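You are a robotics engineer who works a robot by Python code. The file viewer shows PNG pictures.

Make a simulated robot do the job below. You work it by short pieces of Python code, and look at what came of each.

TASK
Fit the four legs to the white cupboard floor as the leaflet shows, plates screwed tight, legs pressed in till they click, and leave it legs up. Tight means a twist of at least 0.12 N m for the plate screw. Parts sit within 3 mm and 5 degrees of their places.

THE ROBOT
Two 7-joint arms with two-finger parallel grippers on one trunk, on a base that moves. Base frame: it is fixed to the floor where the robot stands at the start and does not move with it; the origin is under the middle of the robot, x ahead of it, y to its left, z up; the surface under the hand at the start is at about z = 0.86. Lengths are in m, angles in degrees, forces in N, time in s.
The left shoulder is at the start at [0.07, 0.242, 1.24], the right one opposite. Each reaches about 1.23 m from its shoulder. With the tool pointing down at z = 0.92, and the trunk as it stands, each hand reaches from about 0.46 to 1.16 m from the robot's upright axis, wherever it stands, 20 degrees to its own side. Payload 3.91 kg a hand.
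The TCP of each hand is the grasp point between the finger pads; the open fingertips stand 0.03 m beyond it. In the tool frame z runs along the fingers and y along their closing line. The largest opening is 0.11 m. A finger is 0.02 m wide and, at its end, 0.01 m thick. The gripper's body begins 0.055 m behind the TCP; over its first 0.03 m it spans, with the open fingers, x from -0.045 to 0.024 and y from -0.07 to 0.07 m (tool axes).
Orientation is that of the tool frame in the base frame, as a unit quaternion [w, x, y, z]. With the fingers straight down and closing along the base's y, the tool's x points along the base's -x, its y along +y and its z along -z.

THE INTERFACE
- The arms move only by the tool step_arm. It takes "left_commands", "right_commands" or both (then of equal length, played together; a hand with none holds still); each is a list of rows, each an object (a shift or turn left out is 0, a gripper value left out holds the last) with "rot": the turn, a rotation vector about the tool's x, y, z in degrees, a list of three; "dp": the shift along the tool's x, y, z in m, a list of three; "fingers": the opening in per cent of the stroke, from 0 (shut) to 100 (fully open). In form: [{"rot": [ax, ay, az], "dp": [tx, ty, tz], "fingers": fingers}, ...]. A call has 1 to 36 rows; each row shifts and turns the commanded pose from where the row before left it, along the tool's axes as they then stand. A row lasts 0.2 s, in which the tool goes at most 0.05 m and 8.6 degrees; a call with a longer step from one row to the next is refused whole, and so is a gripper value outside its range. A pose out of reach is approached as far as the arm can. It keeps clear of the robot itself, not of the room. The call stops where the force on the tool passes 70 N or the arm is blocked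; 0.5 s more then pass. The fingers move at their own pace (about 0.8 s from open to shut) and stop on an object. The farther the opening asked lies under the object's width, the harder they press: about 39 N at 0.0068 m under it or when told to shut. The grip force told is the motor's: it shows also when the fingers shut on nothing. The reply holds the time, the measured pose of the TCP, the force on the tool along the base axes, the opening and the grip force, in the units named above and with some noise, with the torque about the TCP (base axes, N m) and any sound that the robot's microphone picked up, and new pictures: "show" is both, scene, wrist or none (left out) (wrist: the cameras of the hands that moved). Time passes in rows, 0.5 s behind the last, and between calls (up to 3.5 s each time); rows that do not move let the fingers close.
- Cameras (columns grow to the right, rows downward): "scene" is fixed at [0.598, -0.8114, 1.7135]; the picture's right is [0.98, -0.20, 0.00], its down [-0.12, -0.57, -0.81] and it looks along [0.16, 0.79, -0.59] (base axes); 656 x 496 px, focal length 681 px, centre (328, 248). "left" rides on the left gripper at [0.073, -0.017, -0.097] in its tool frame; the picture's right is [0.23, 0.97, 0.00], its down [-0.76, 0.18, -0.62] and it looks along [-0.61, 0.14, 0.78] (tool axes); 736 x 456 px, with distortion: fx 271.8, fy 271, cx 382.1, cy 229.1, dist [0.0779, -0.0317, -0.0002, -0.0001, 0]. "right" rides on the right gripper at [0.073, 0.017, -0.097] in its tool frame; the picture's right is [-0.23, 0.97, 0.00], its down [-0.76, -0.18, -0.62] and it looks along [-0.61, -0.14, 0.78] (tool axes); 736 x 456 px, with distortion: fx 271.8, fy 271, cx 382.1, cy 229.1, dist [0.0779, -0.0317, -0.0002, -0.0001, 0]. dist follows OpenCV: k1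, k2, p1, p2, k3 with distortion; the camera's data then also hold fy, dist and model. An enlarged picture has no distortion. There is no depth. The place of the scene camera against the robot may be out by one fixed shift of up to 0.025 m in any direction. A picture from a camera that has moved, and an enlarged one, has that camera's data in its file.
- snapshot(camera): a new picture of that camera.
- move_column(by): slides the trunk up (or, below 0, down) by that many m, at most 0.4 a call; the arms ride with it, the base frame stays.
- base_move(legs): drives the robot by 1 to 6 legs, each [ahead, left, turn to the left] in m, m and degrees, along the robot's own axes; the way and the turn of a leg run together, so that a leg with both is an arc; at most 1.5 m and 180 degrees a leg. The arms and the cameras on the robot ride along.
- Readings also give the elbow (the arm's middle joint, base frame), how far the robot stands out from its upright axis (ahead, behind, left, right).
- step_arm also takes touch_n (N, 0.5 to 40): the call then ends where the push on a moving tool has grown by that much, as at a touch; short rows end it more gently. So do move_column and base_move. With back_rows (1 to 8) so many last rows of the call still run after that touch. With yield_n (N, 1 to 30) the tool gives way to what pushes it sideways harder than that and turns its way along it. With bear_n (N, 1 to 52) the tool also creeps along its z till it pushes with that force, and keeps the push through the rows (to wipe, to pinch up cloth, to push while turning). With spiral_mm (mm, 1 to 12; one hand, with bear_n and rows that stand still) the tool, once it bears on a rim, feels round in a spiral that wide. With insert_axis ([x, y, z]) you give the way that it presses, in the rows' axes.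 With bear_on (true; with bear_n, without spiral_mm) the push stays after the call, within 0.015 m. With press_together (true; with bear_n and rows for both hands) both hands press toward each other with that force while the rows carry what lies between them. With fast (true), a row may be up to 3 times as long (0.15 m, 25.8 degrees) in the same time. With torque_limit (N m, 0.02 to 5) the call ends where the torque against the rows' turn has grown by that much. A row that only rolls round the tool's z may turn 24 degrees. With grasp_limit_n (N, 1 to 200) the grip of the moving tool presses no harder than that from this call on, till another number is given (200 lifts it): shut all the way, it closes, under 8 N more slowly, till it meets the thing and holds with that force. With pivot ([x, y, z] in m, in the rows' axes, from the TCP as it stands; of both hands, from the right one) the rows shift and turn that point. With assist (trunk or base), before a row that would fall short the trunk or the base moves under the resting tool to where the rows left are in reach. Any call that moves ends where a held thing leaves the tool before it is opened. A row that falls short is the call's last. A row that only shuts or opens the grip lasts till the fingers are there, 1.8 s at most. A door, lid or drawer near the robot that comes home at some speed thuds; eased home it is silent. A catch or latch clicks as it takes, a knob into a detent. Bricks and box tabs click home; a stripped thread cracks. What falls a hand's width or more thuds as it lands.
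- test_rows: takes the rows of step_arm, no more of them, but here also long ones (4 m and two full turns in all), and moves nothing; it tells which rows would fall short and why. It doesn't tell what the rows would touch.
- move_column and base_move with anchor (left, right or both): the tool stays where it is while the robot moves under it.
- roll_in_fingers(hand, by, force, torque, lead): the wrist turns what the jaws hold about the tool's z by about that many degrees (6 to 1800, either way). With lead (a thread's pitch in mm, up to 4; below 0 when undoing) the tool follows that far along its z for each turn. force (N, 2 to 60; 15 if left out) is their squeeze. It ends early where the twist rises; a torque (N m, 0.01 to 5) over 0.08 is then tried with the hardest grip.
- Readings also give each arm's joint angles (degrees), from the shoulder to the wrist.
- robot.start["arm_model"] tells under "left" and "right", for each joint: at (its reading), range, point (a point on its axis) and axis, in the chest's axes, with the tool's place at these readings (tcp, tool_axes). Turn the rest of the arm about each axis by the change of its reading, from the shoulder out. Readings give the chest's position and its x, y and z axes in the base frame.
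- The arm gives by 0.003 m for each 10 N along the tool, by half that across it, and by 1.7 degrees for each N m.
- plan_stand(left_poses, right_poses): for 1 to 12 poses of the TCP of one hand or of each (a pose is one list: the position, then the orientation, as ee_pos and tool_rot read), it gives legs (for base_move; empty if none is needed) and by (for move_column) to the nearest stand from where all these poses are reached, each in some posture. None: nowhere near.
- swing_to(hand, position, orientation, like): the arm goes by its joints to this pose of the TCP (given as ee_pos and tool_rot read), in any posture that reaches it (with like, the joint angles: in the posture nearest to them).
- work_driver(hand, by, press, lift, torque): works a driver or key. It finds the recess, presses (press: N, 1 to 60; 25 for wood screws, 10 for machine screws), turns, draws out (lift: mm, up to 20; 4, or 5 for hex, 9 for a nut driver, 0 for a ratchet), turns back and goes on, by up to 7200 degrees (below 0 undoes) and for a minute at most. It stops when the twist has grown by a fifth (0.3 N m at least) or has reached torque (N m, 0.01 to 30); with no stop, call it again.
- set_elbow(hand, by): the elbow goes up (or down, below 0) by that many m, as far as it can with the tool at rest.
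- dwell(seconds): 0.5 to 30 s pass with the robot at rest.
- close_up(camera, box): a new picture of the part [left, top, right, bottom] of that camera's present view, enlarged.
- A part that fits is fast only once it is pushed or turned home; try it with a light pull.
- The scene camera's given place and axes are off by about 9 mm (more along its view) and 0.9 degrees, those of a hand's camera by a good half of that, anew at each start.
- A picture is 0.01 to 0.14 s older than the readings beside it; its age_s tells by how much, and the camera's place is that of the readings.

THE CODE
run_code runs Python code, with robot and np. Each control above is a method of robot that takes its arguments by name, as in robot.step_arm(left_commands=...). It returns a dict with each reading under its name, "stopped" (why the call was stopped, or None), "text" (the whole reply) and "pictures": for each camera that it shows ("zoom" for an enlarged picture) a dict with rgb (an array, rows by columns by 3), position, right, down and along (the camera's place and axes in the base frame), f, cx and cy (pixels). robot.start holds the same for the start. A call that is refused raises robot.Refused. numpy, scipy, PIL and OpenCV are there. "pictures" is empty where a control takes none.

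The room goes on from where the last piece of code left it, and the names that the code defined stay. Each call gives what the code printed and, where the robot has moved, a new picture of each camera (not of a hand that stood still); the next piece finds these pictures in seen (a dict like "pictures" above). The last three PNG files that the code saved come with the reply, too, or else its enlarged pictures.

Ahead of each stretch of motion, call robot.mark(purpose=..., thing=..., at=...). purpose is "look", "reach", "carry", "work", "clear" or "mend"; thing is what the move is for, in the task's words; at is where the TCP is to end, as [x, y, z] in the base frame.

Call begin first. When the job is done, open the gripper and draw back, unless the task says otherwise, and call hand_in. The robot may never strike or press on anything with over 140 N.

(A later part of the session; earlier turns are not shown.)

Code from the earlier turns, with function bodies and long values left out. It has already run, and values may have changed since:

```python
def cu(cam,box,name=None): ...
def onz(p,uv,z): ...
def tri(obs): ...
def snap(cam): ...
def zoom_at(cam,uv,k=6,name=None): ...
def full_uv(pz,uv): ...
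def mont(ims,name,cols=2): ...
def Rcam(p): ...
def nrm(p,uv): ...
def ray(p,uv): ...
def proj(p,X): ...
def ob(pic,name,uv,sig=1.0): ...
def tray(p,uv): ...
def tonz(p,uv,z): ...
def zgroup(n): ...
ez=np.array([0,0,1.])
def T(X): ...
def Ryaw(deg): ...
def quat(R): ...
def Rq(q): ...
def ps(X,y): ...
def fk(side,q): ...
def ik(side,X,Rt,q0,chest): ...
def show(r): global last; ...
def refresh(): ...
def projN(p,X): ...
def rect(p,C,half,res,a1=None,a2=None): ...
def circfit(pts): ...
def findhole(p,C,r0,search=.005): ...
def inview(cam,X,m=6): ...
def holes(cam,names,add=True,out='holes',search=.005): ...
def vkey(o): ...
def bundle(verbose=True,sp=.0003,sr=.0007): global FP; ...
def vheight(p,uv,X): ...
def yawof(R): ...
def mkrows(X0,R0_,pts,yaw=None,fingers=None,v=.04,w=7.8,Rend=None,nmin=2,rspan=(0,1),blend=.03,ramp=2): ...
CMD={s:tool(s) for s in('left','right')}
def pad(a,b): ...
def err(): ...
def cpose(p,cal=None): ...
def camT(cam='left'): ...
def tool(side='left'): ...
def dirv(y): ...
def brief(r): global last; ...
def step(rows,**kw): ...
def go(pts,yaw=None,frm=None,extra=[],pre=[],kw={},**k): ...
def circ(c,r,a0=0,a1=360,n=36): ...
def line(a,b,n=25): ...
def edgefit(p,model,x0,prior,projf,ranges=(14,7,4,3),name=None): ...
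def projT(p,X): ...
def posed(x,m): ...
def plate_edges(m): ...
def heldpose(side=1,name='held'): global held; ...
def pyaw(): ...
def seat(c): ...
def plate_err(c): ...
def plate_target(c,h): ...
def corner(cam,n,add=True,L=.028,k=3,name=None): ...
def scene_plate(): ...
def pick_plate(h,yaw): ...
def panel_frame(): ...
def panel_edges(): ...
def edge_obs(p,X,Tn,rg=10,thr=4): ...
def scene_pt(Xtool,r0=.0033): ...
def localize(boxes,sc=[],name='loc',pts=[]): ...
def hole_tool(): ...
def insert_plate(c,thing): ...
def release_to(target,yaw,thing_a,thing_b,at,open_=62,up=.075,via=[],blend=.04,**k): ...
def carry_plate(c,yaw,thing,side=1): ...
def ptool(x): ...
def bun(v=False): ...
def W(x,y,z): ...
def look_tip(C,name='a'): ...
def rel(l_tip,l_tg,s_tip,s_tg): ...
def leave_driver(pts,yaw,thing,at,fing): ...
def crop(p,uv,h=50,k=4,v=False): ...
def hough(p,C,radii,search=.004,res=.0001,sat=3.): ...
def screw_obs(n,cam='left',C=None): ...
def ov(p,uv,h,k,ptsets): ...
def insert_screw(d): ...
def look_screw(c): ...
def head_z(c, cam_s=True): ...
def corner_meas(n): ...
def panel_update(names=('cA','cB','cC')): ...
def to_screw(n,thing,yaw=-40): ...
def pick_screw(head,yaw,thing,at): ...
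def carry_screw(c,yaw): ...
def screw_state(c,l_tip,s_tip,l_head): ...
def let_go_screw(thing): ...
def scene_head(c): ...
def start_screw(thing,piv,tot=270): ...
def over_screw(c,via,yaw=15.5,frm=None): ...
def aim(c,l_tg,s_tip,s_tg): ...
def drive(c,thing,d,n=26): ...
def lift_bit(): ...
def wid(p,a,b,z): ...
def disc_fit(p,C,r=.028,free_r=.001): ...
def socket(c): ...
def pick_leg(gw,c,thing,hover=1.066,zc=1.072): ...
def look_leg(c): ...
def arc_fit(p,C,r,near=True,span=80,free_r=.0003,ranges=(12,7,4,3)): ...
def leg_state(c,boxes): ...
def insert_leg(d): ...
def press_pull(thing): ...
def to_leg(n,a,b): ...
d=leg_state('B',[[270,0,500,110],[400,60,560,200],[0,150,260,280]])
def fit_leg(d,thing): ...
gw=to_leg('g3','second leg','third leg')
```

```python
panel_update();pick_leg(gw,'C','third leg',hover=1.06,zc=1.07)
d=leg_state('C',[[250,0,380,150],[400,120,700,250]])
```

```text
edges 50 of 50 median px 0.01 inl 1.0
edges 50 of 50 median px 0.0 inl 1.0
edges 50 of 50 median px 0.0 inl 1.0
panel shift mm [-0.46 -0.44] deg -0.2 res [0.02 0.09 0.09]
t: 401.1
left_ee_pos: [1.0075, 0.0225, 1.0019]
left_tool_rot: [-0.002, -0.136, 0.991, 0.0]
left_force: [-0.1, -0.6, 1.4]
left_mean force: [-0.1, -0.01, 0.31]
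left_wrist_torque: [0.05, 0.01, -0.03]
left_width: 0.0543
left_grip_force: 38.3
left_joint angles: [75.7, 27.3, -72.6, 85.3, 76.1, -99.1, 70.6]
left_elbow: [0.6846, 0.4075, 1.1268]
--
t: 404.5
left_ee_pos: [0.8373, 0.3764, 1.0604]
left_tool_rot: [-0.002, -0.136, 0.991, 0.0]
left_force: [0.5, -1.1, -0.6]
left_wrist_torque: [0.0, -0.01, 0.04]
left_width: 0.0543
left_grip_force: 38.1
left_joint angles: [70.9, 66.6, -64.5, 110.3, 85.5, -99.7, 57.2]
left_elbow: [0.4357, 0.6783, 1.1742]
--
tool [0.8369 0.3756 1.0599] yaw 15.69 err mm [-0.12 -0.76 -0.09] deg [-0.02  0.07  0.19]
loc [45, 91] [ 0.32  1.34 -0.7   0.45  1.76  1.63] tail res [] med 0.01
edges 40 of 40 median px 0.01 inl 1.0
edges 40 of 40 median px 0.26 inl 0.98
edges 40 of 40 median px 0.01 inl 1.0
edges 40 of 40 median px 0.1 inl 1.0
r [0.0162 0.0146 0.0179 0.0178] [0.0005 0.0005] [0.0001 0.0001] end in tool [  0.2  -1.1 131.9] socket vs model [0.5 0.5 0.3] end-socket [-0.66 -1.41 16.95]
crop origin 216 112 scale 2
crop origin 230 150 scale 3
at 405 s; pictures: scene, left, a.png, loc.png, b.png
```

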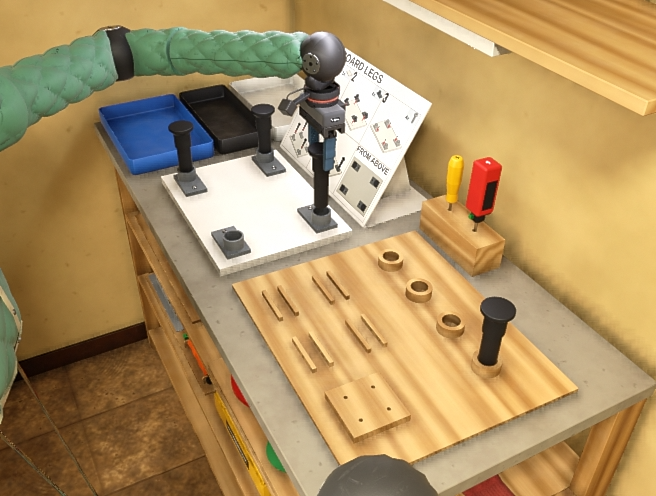

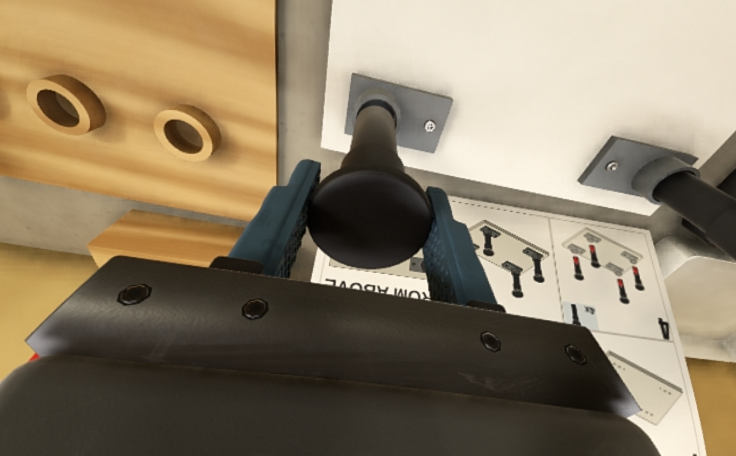

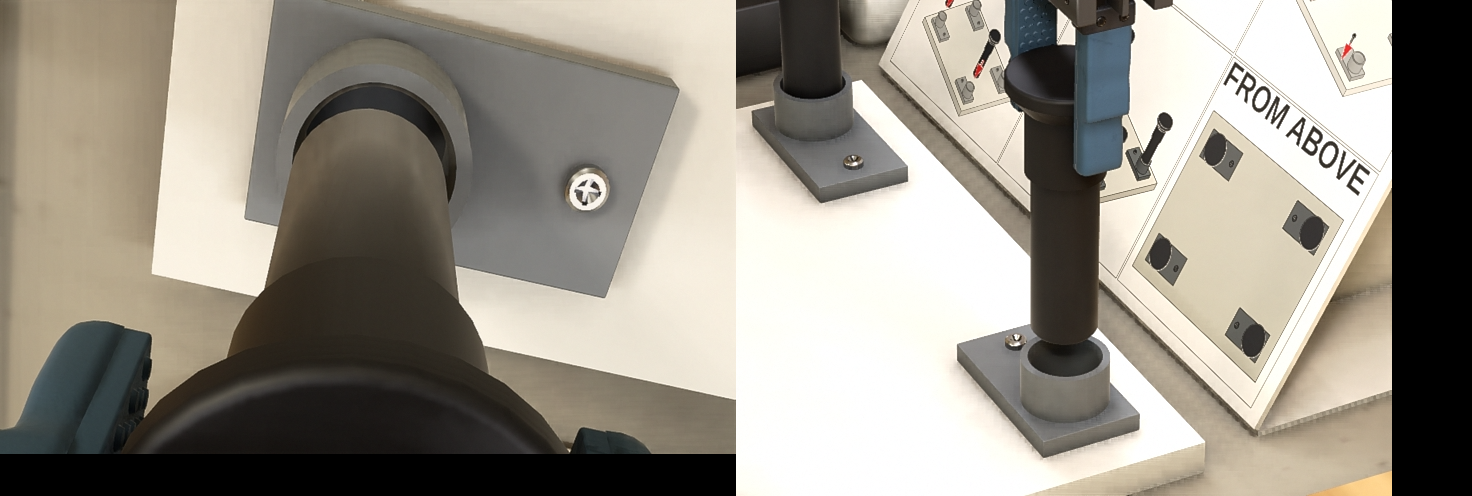

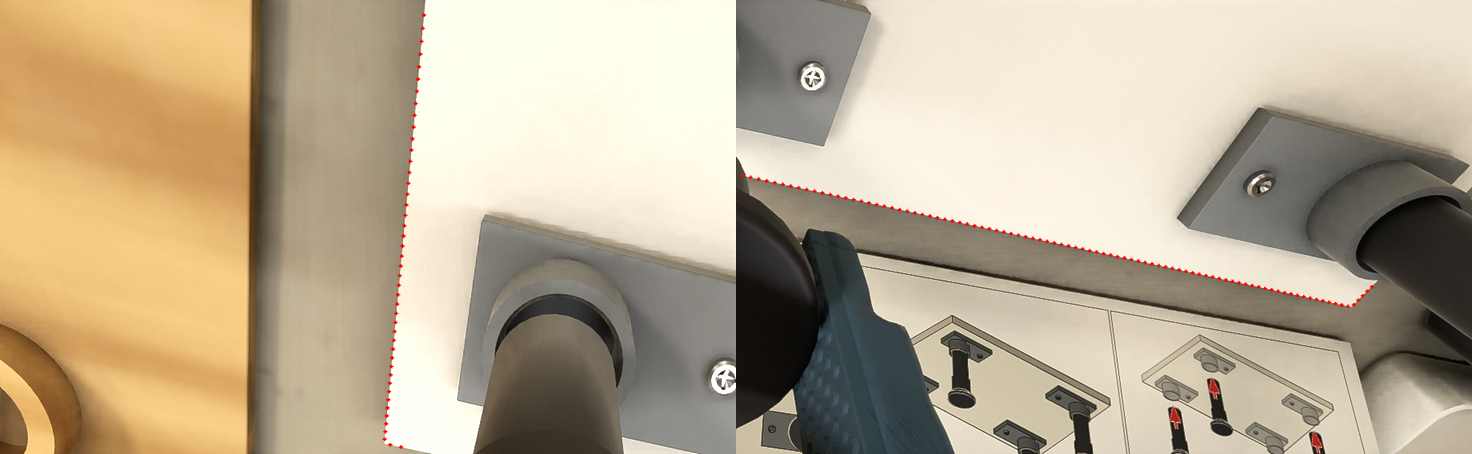

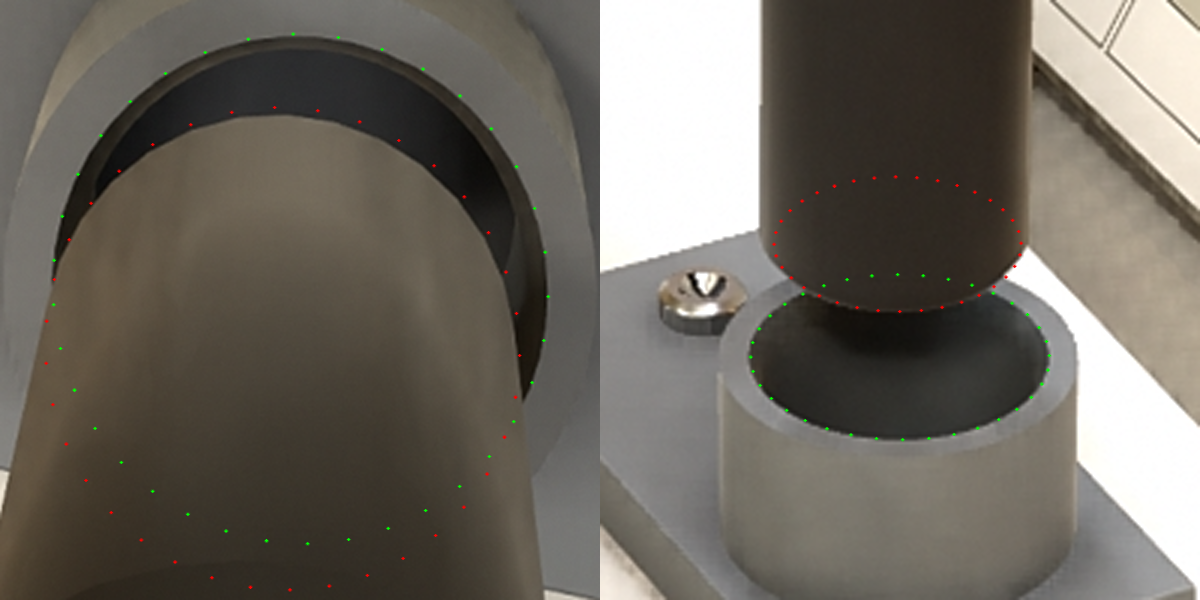

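```python
fit_leg(d+[.0003,0,0],'third leg');look_leg('C')
```

```text
t: 407.2
left_ee_pos: [0.8376, 0.377, 1.0218]
left_tool_rot: [-0.001, -0.136, 0.991, 0.003]
left_force: [-3.1, -2.0, 14.0]
left_wrist_torque: [0.2, 0.05, 0.03]
left_width: 0.0543
left_grip_force: 38.8
left_joint angles: [69.0, 66.8, -67.0, 109.8, 83.2, -96.1, 56.7]
left_elbow: [0.4333, 0.6783, 1.1657]
heard: snap
--
depth in socket mm 23.590687277701083
t: 408.4
left_ee_pos: [0.8374, 0.377, 1.0218]
left_tool_rot: [-0.002, -0.136, 0.991, 0.003]
left_force: [0.8, -3.2, -5.5]
left_mean force: [0.68, -2.84, -4.48]
left_wrist_torque: [0.13, -0.04, 0.05]
left_width: 0.0542
left_grip_force: 39.1
left_joint angles: [69.0, 67.0, -66.8, 110.2, 83.3, -96.2, 56.9]
left_elbow: [0.4323, 0.6804, 1.1674]
--
at 408 s; pictures: scene, left, a.png
```

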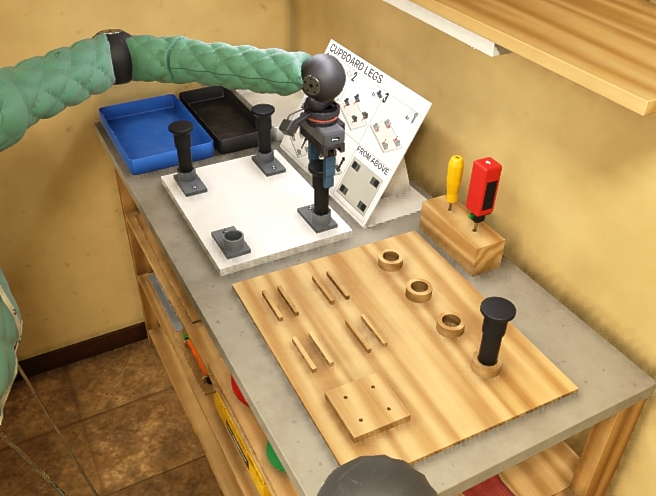

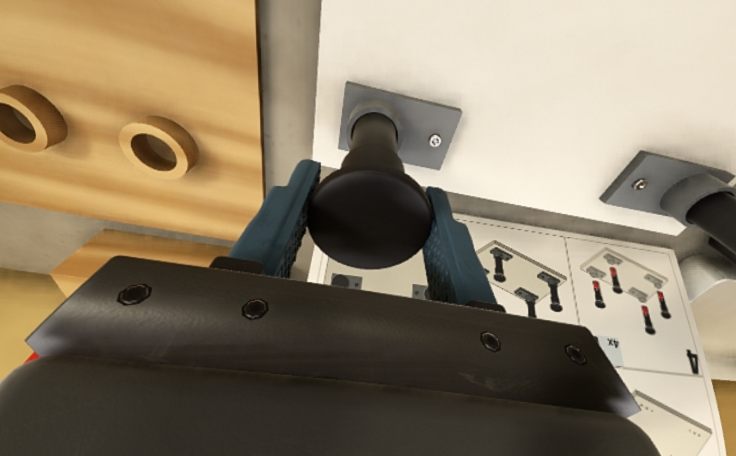

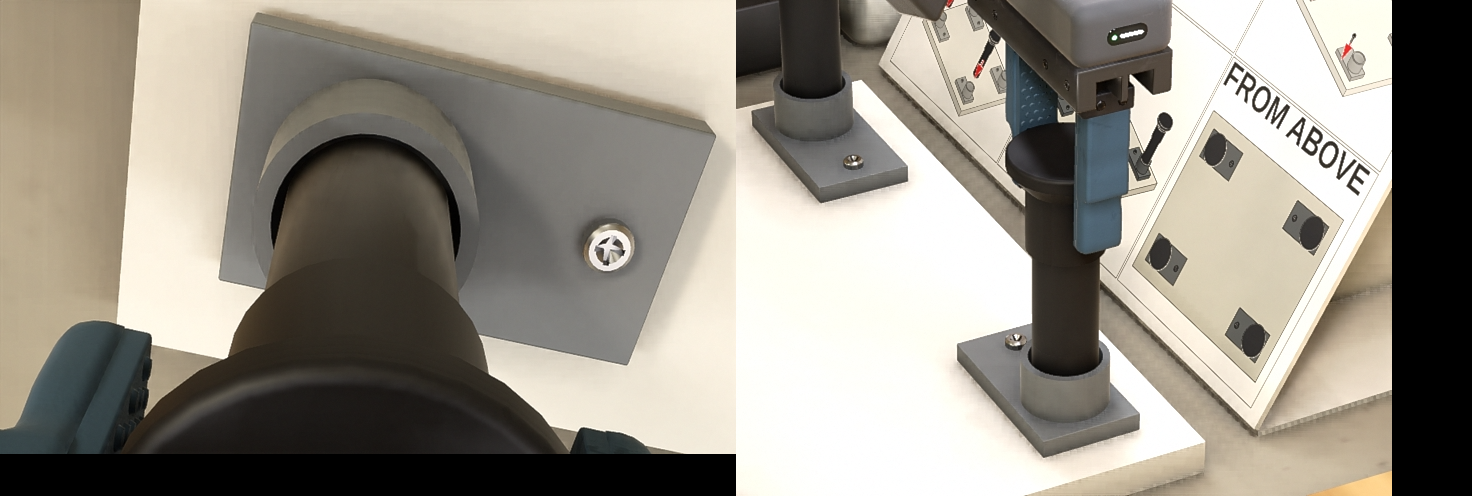

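```python
gw=to_leg('g4','third leg','fourth leg')
```

```text
t: 409.3
left_ee_pos: [0.8368, 0.3799, 1.02]
left_tool_rot: [-0.001, -0.138, 0.99, 0.002]
left_force: [0.0, -0.3, 0.8]
left_wrist_torque: [0.0, 0.04, 0.04]
left_width: 0.0791
left_grip_force: 0.0
left_joint angles: [69.0, 67.0, -66.8, 110.1, 83.3, -96.3, 56.8]
left_elbow: [0.4311, 0.6743, 1.165]
--
t: 413.7
left_ee_pos: [1.0324, -0.0784, 1.055]
left_tool_rot: [-0.001, -0.137, 0.991, 0.003]
left_force: [0.1, -0.5, 0.2]
left_wrist_torque: [0.03, -0.04, 0.0]
left_width: 0.0791
left_grip_force: 0.1
left_joint angles: [80.1, 16.7, -72.3, 76.2, 76.6, -101.8, 72.2]
left_elbow: [0.7218, 0.3166, 1.1595]
--
tool [ 1.0316 -0.0788  1.0533] yaw 15.72 err mm [-0.5   0.77 -1.69] deg [0.39 0.21 0.22]
edges 50 of 50 median px 0.0 inl 1.0
edges 50 of 50 median px 0.24 inl 1.0
loc [] [ 0.06  0.81 -0.23 -0.23 -0.33 -0.55] tail res [ 0. -0.] med 0.18
tool [ 1.0321 -0.0785  1.054 ] yaw 15.73 err mm [-0.06  1.03 -0.98] deg [0.37 0.18 0.23]
[ 1.0313 -0.0805  1.0035] [ 1.0321 -0.0801  1.0035]
at 414 s; pictures: scene, left, c.png
```

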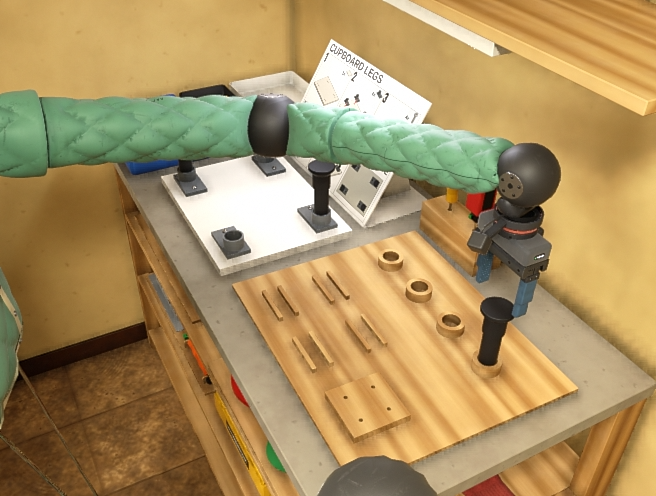

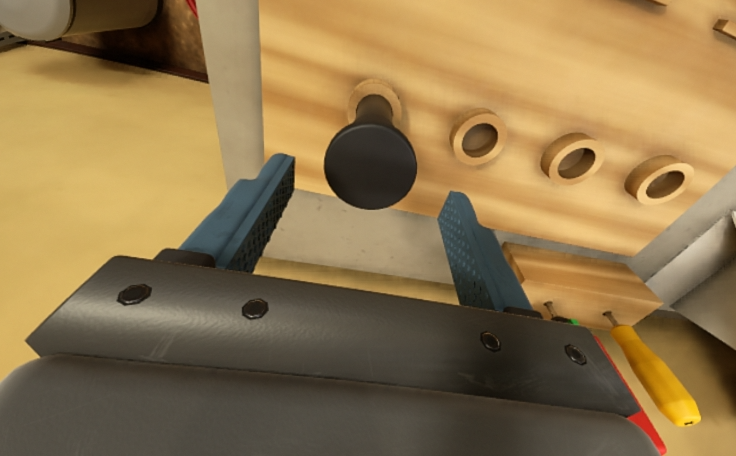

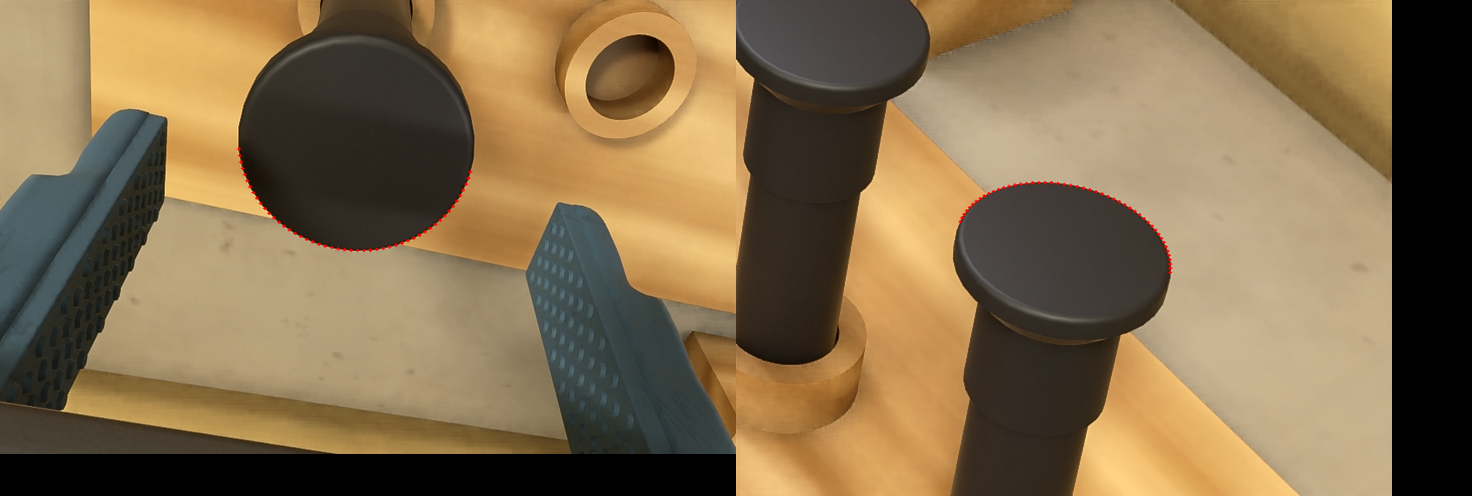

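```python
panel_update();pick_leg(gw,'A','fourth leg',hover=1.06,zc=1.07)
d=leg_state('A',[[270,0,470,150],[440,30,720,200]])
```

```text
edges 50 of 50 median px 0.01 inl 1.0
edges 50 of 50 median px 0.0 inl 1.0
edges 50 of 50 median px 0.0 inl 1.0
panel shift mm [-0.41 -0.48] deg -0.18 res [0.14 0.11 0.14]
t: 415.8
left_ee_pos: [1.0344, -0.0793, 1.0016]
left_tool_rot: [0.0, -0.137, 0.991, 0.001]
left_force: [0.2, 0.2, 0.4]
left_mean force: [-0.08, 0.32, -0.05]
left_wrist_torque: [0.07, 0.02, 0.01]
left_width: 0.0547
left_grip_force: 38.9
left_joint angles: [77.5, 16.9, -74.0, 76.0, 75.0, -98.5, 71.9]
left_elbow: [0.7169, 0.3144, 1.1363]
--
t: 420.1
left_ee_pos: [0.6474, 0.3219, 1.0614]
left_tool_rot: [-0.002, -0.137, 0.991, 0.0]
left_force: [0.5, 0.3, -0.2]
left_wrist_torque: [-0.01, -0.03, 0.05]
left_width: 0.0547
left_grip_force: 38.4
left_joint angles: [71.8, 79.0, -68.1, 136.2, 90.5, -95.1, 72.3]
left_elbow: [0.3309, 0.7184, 1.2083]
--
tool [0.6449 0.321  1.0605] yaw 15.75 err mm [-0.3   0.42  0.54] deg [-0.05  0.11  0.25]
loc [75, 91] [-0.17  1.27 -0.33  0.69 -0.35  2.98] tail res [] med 0.12
edges 40 of 40 median px 0.02 inl 1.0
edges 40 of 40 median px 0.21 inl 0.88
edges 40 of 40 median px 0.01 inl 1.0
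edges 40 of 40 median px 0.07 inl 1.0
r [0.0161 0.0148 0.018  0.0178] [0.0003 0.0003] [0. 0.] end in tool [ -1.1  -1.9 132.3] socket vs model [-0.  -0.   0.4] end-socket [ 1.6  -0.91 16.68]
crop origin 213 104 scale 2
crop origin 230 153 scale 3
at 420 s; pictures: scene, left, a.png, loc.png, b.png
```

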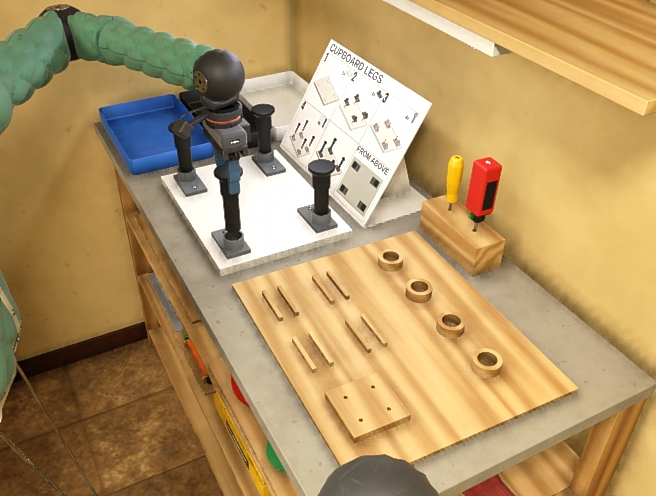

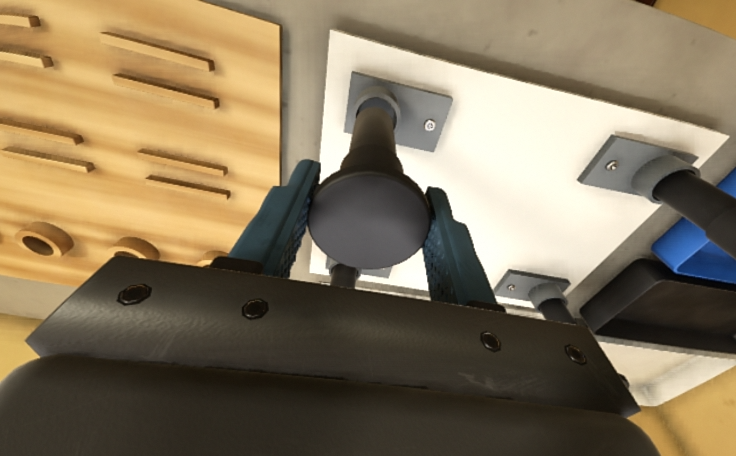

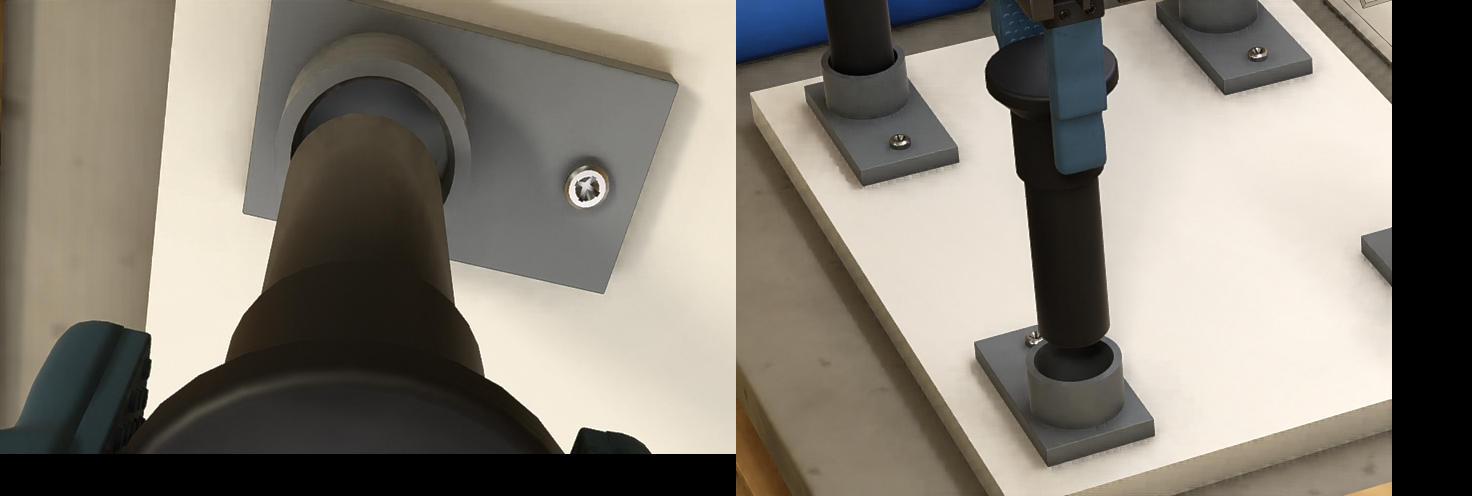

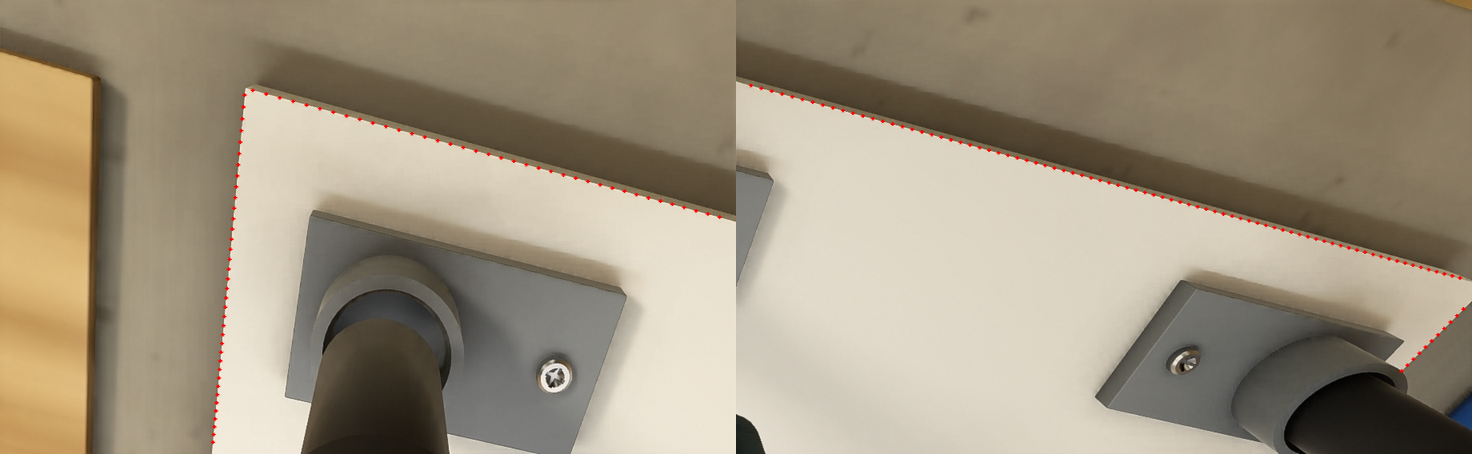

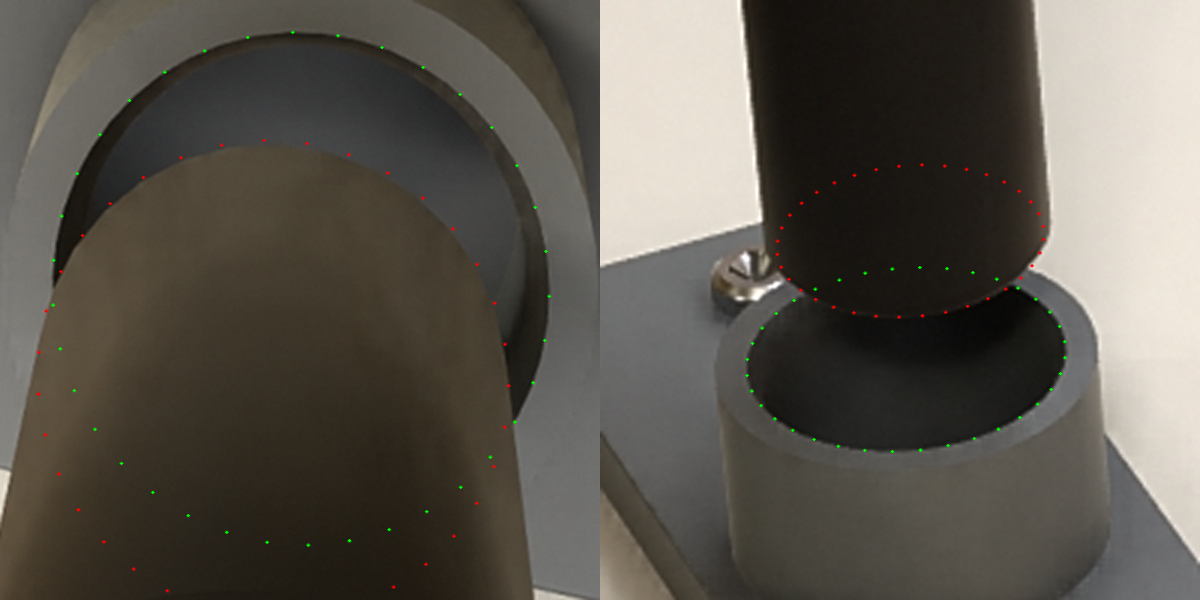

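```python
fit_leg(d+[0,.0003,0],'fourth leg');look_leg('A')
```

```text
t: 423.0
left_ee_pos: [0.6446, 0.3226, 1.0218]
left_tool_rot: [0.0, -0.136, 0.991, 0.003]
left_force: [0.7, -1.6, 16.9]
left_wrist_torque: [0.26, 0.06, 0.0]
left_width: 0.0547
left_grip_force: 38.6
left_joint angles: [68.2, 79.0, -70.0, 136.2, 85.9, -92.1, 72.0]
left_elbow: [0.3313, 0.7145, 1.1993]
heard: snap
--
depth in socket mm 23.370365832566577
t: 424.3
left_ee_pos: [0.6436, 0.3221, 1.0239]
left_tool_rot: [-0.002, -0.136, 0.991, 0.003]
left_force: [-1.4, -2.7, -9.1]
left_mean force: [-0.4, -2.3, -8.52]
left_wrist_torque: [0.16, 0.05, -0.07]
left_width: 0.0547
left_grip_force: 39.1
left_joint angles: [68.2, 79.2, -69.7, 136.5, 86.2, -92.2, 72.0]
left_elbow: [0.328, 0.7182, 1.1998]
--
at 424 s; pictures: scene, left, a.png
```

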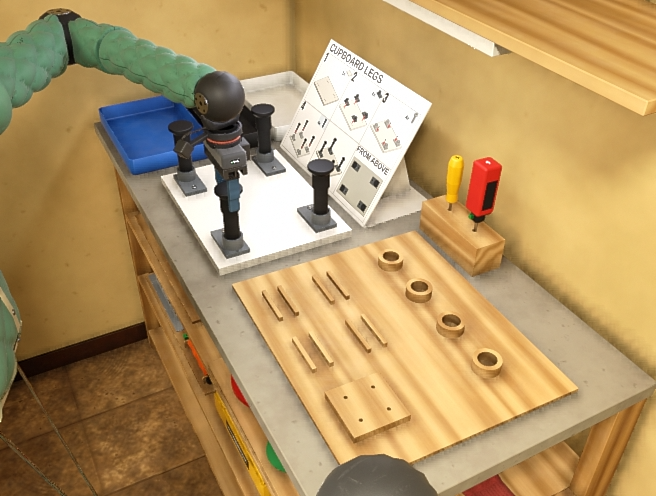

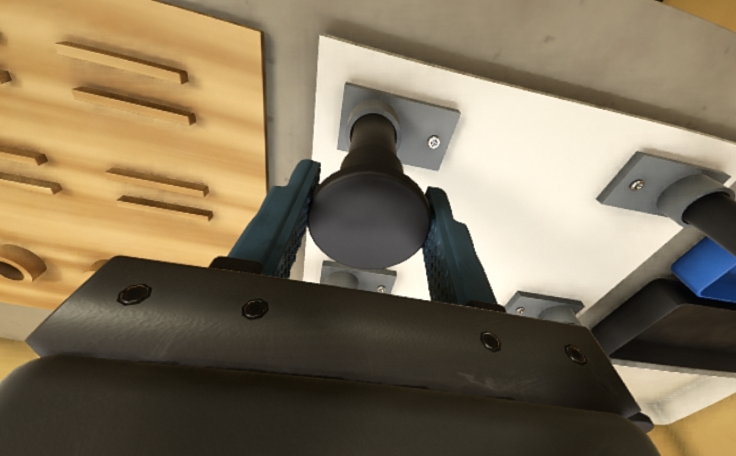

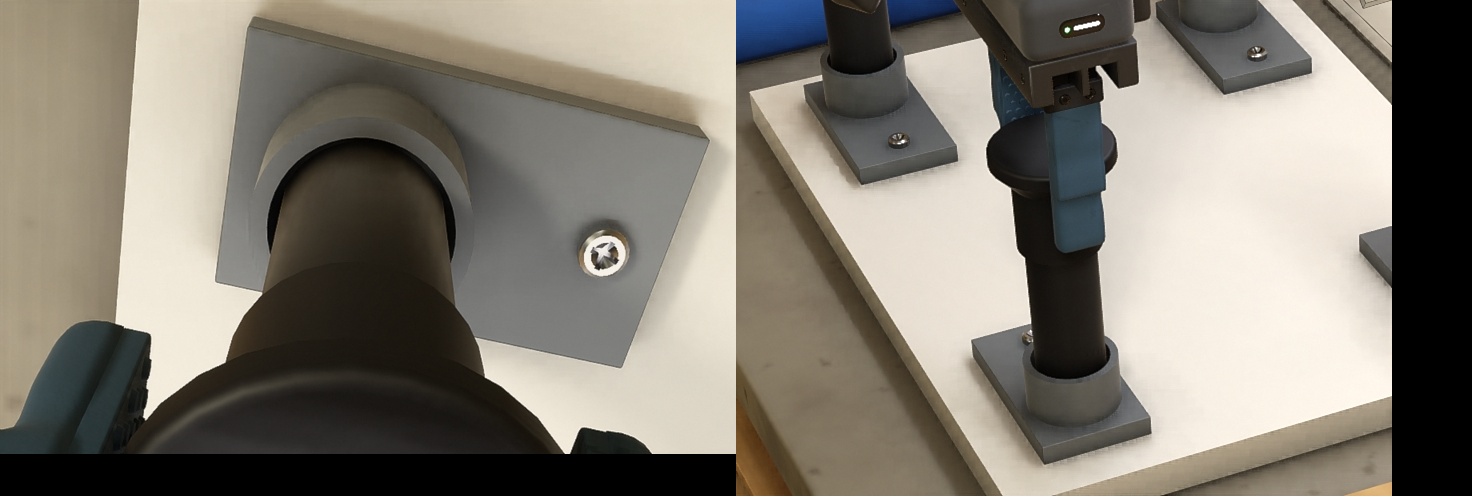

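```python
X=CMD['left'][0]
robot.mark(purpose='clear',thing='fourth leg',at=[float(X[0]),float(X[1]),1.18])
rows,_,_=mkrows(X-ez*.0035,CMD['left'][1],[np.r_[X[:2],1.18]]);rows[0]['fingers']=100
rows=[{'dp':[0,0,.002]},{'dp':[0,0,.0015]},{'fingers':72}]+rows
t=robot.test_rows(left_commands=rows)['text'];print(t);assert 'every row' in t
step(rows);refresh();panel_update();ims=[]
for c in 'ABCD':
    C=seat(c)[0]+ez*.134;p=zoom_at('scene',inview('scene',C-ez*.02),6);cc,r=disc_fit(p,C,.0277,.0002);uv=projN(p,cc);z=vheight(p,uv,C)
    print(c,'foot top z',round(z,4),'sideways off the socket axis mm',((onz(p,uv,z)-C)[:2]*1000).round(1));ims.append(crop(dict(rgb=edgefit.im),uv,110,1))
mont(ims,'c',4)
cu('scene',[145,95,370,285],'a');cu('scene',[380,140,540,290],'b');
```

```text
every row is in reach
t: 427.3
left_ee_pos: [0.642, 0.3217, 1.1819]
left_tool_rot: [-0.001, -0.135, 0.991, 0.001]
left_force: [-0.1, 0.8, 0.2]
left_wrist_torque: [0.0, 0.02, 0.02]
left_width: 0.11
left_grip_force: 0.0
left_joint angles: [80.2, 76.7, -60.4, 134.2, 102.4, -105.7, 74.1]
left_elbow: [0.3558, 0.7117, 1.2336]
--
edges 50 of 50 median px 0.01 inl 1.0
edges 50 of 50 median px 0.01 inl 1.0
edges 50 of 50 median px 0.0 inl 1.0
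panel shift mm [-1.56  0.4 ] deg -0.42 res [0.13 0.13 0.16]
edges 50 of 50 median px 0.12 inl 1.0
A foot top z 1.0228 sideways off the socket axis mm [ 0.1 -0. ]
edges 50 of 50 median px 0.21 inl 1.0
B foot top z 1.0226 sideways off the socket axis mm [-0. -0.]
edges 50 of 50 median px 0.02 inl 0.96
C foot top z 1.023 sideways off the socket axis mm [ 0.3 -0.1]
edges 50 of 50 median px 0.22 inl 1.0
D foot top z 1.023 sideways off the socket axis mm [-0.2  0. ]
at 427 s; pictures: scene, left, c.png, a.png, b.png
```

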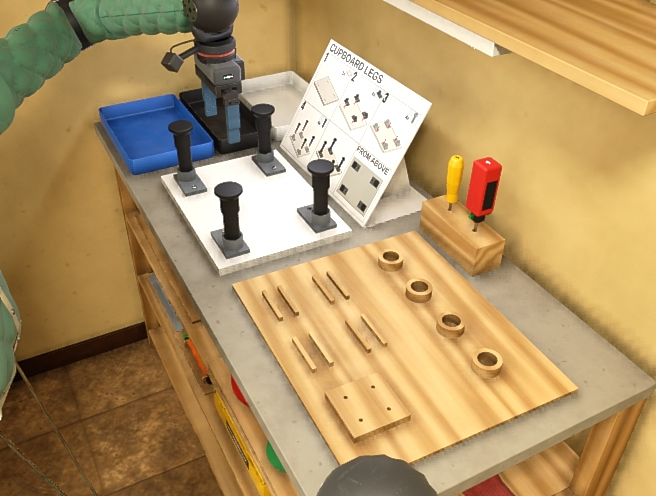

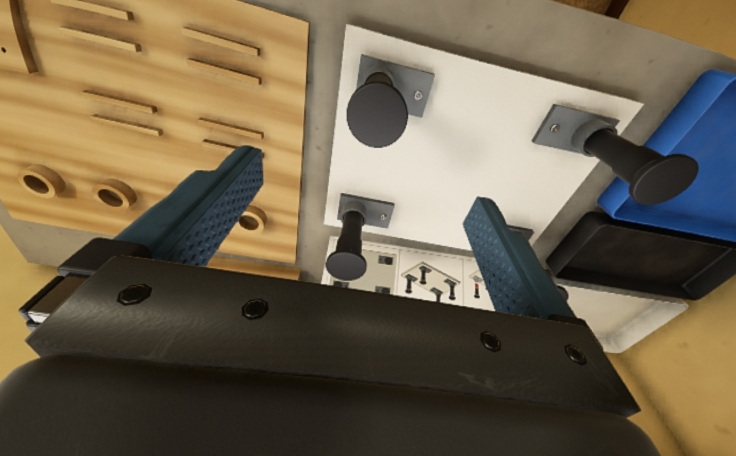

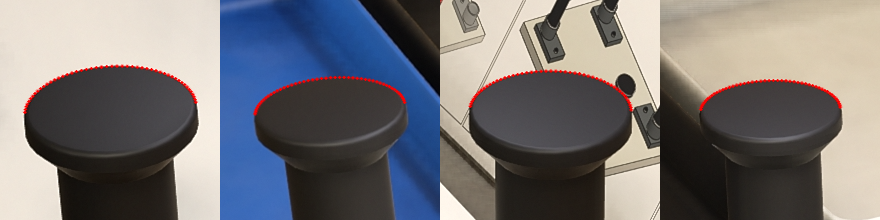

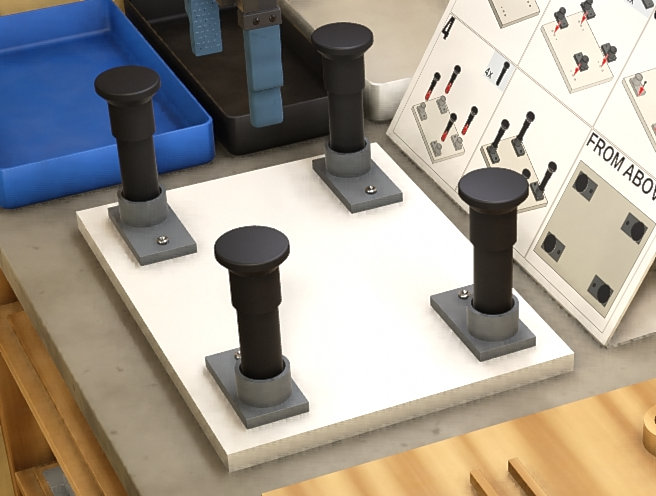

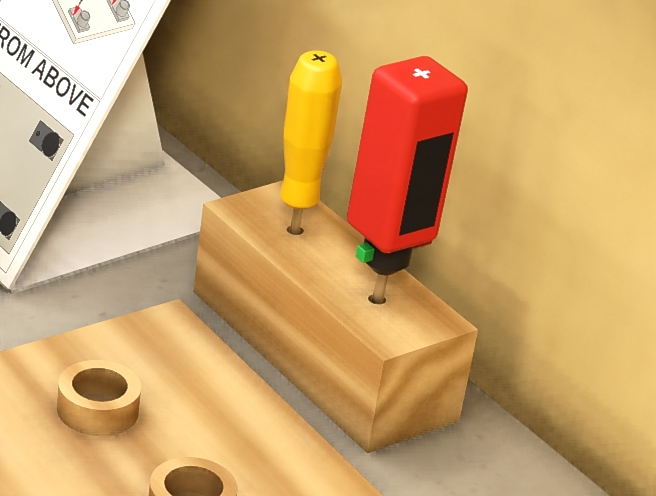

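Request:
hand_in()

```text
Handed in.
```

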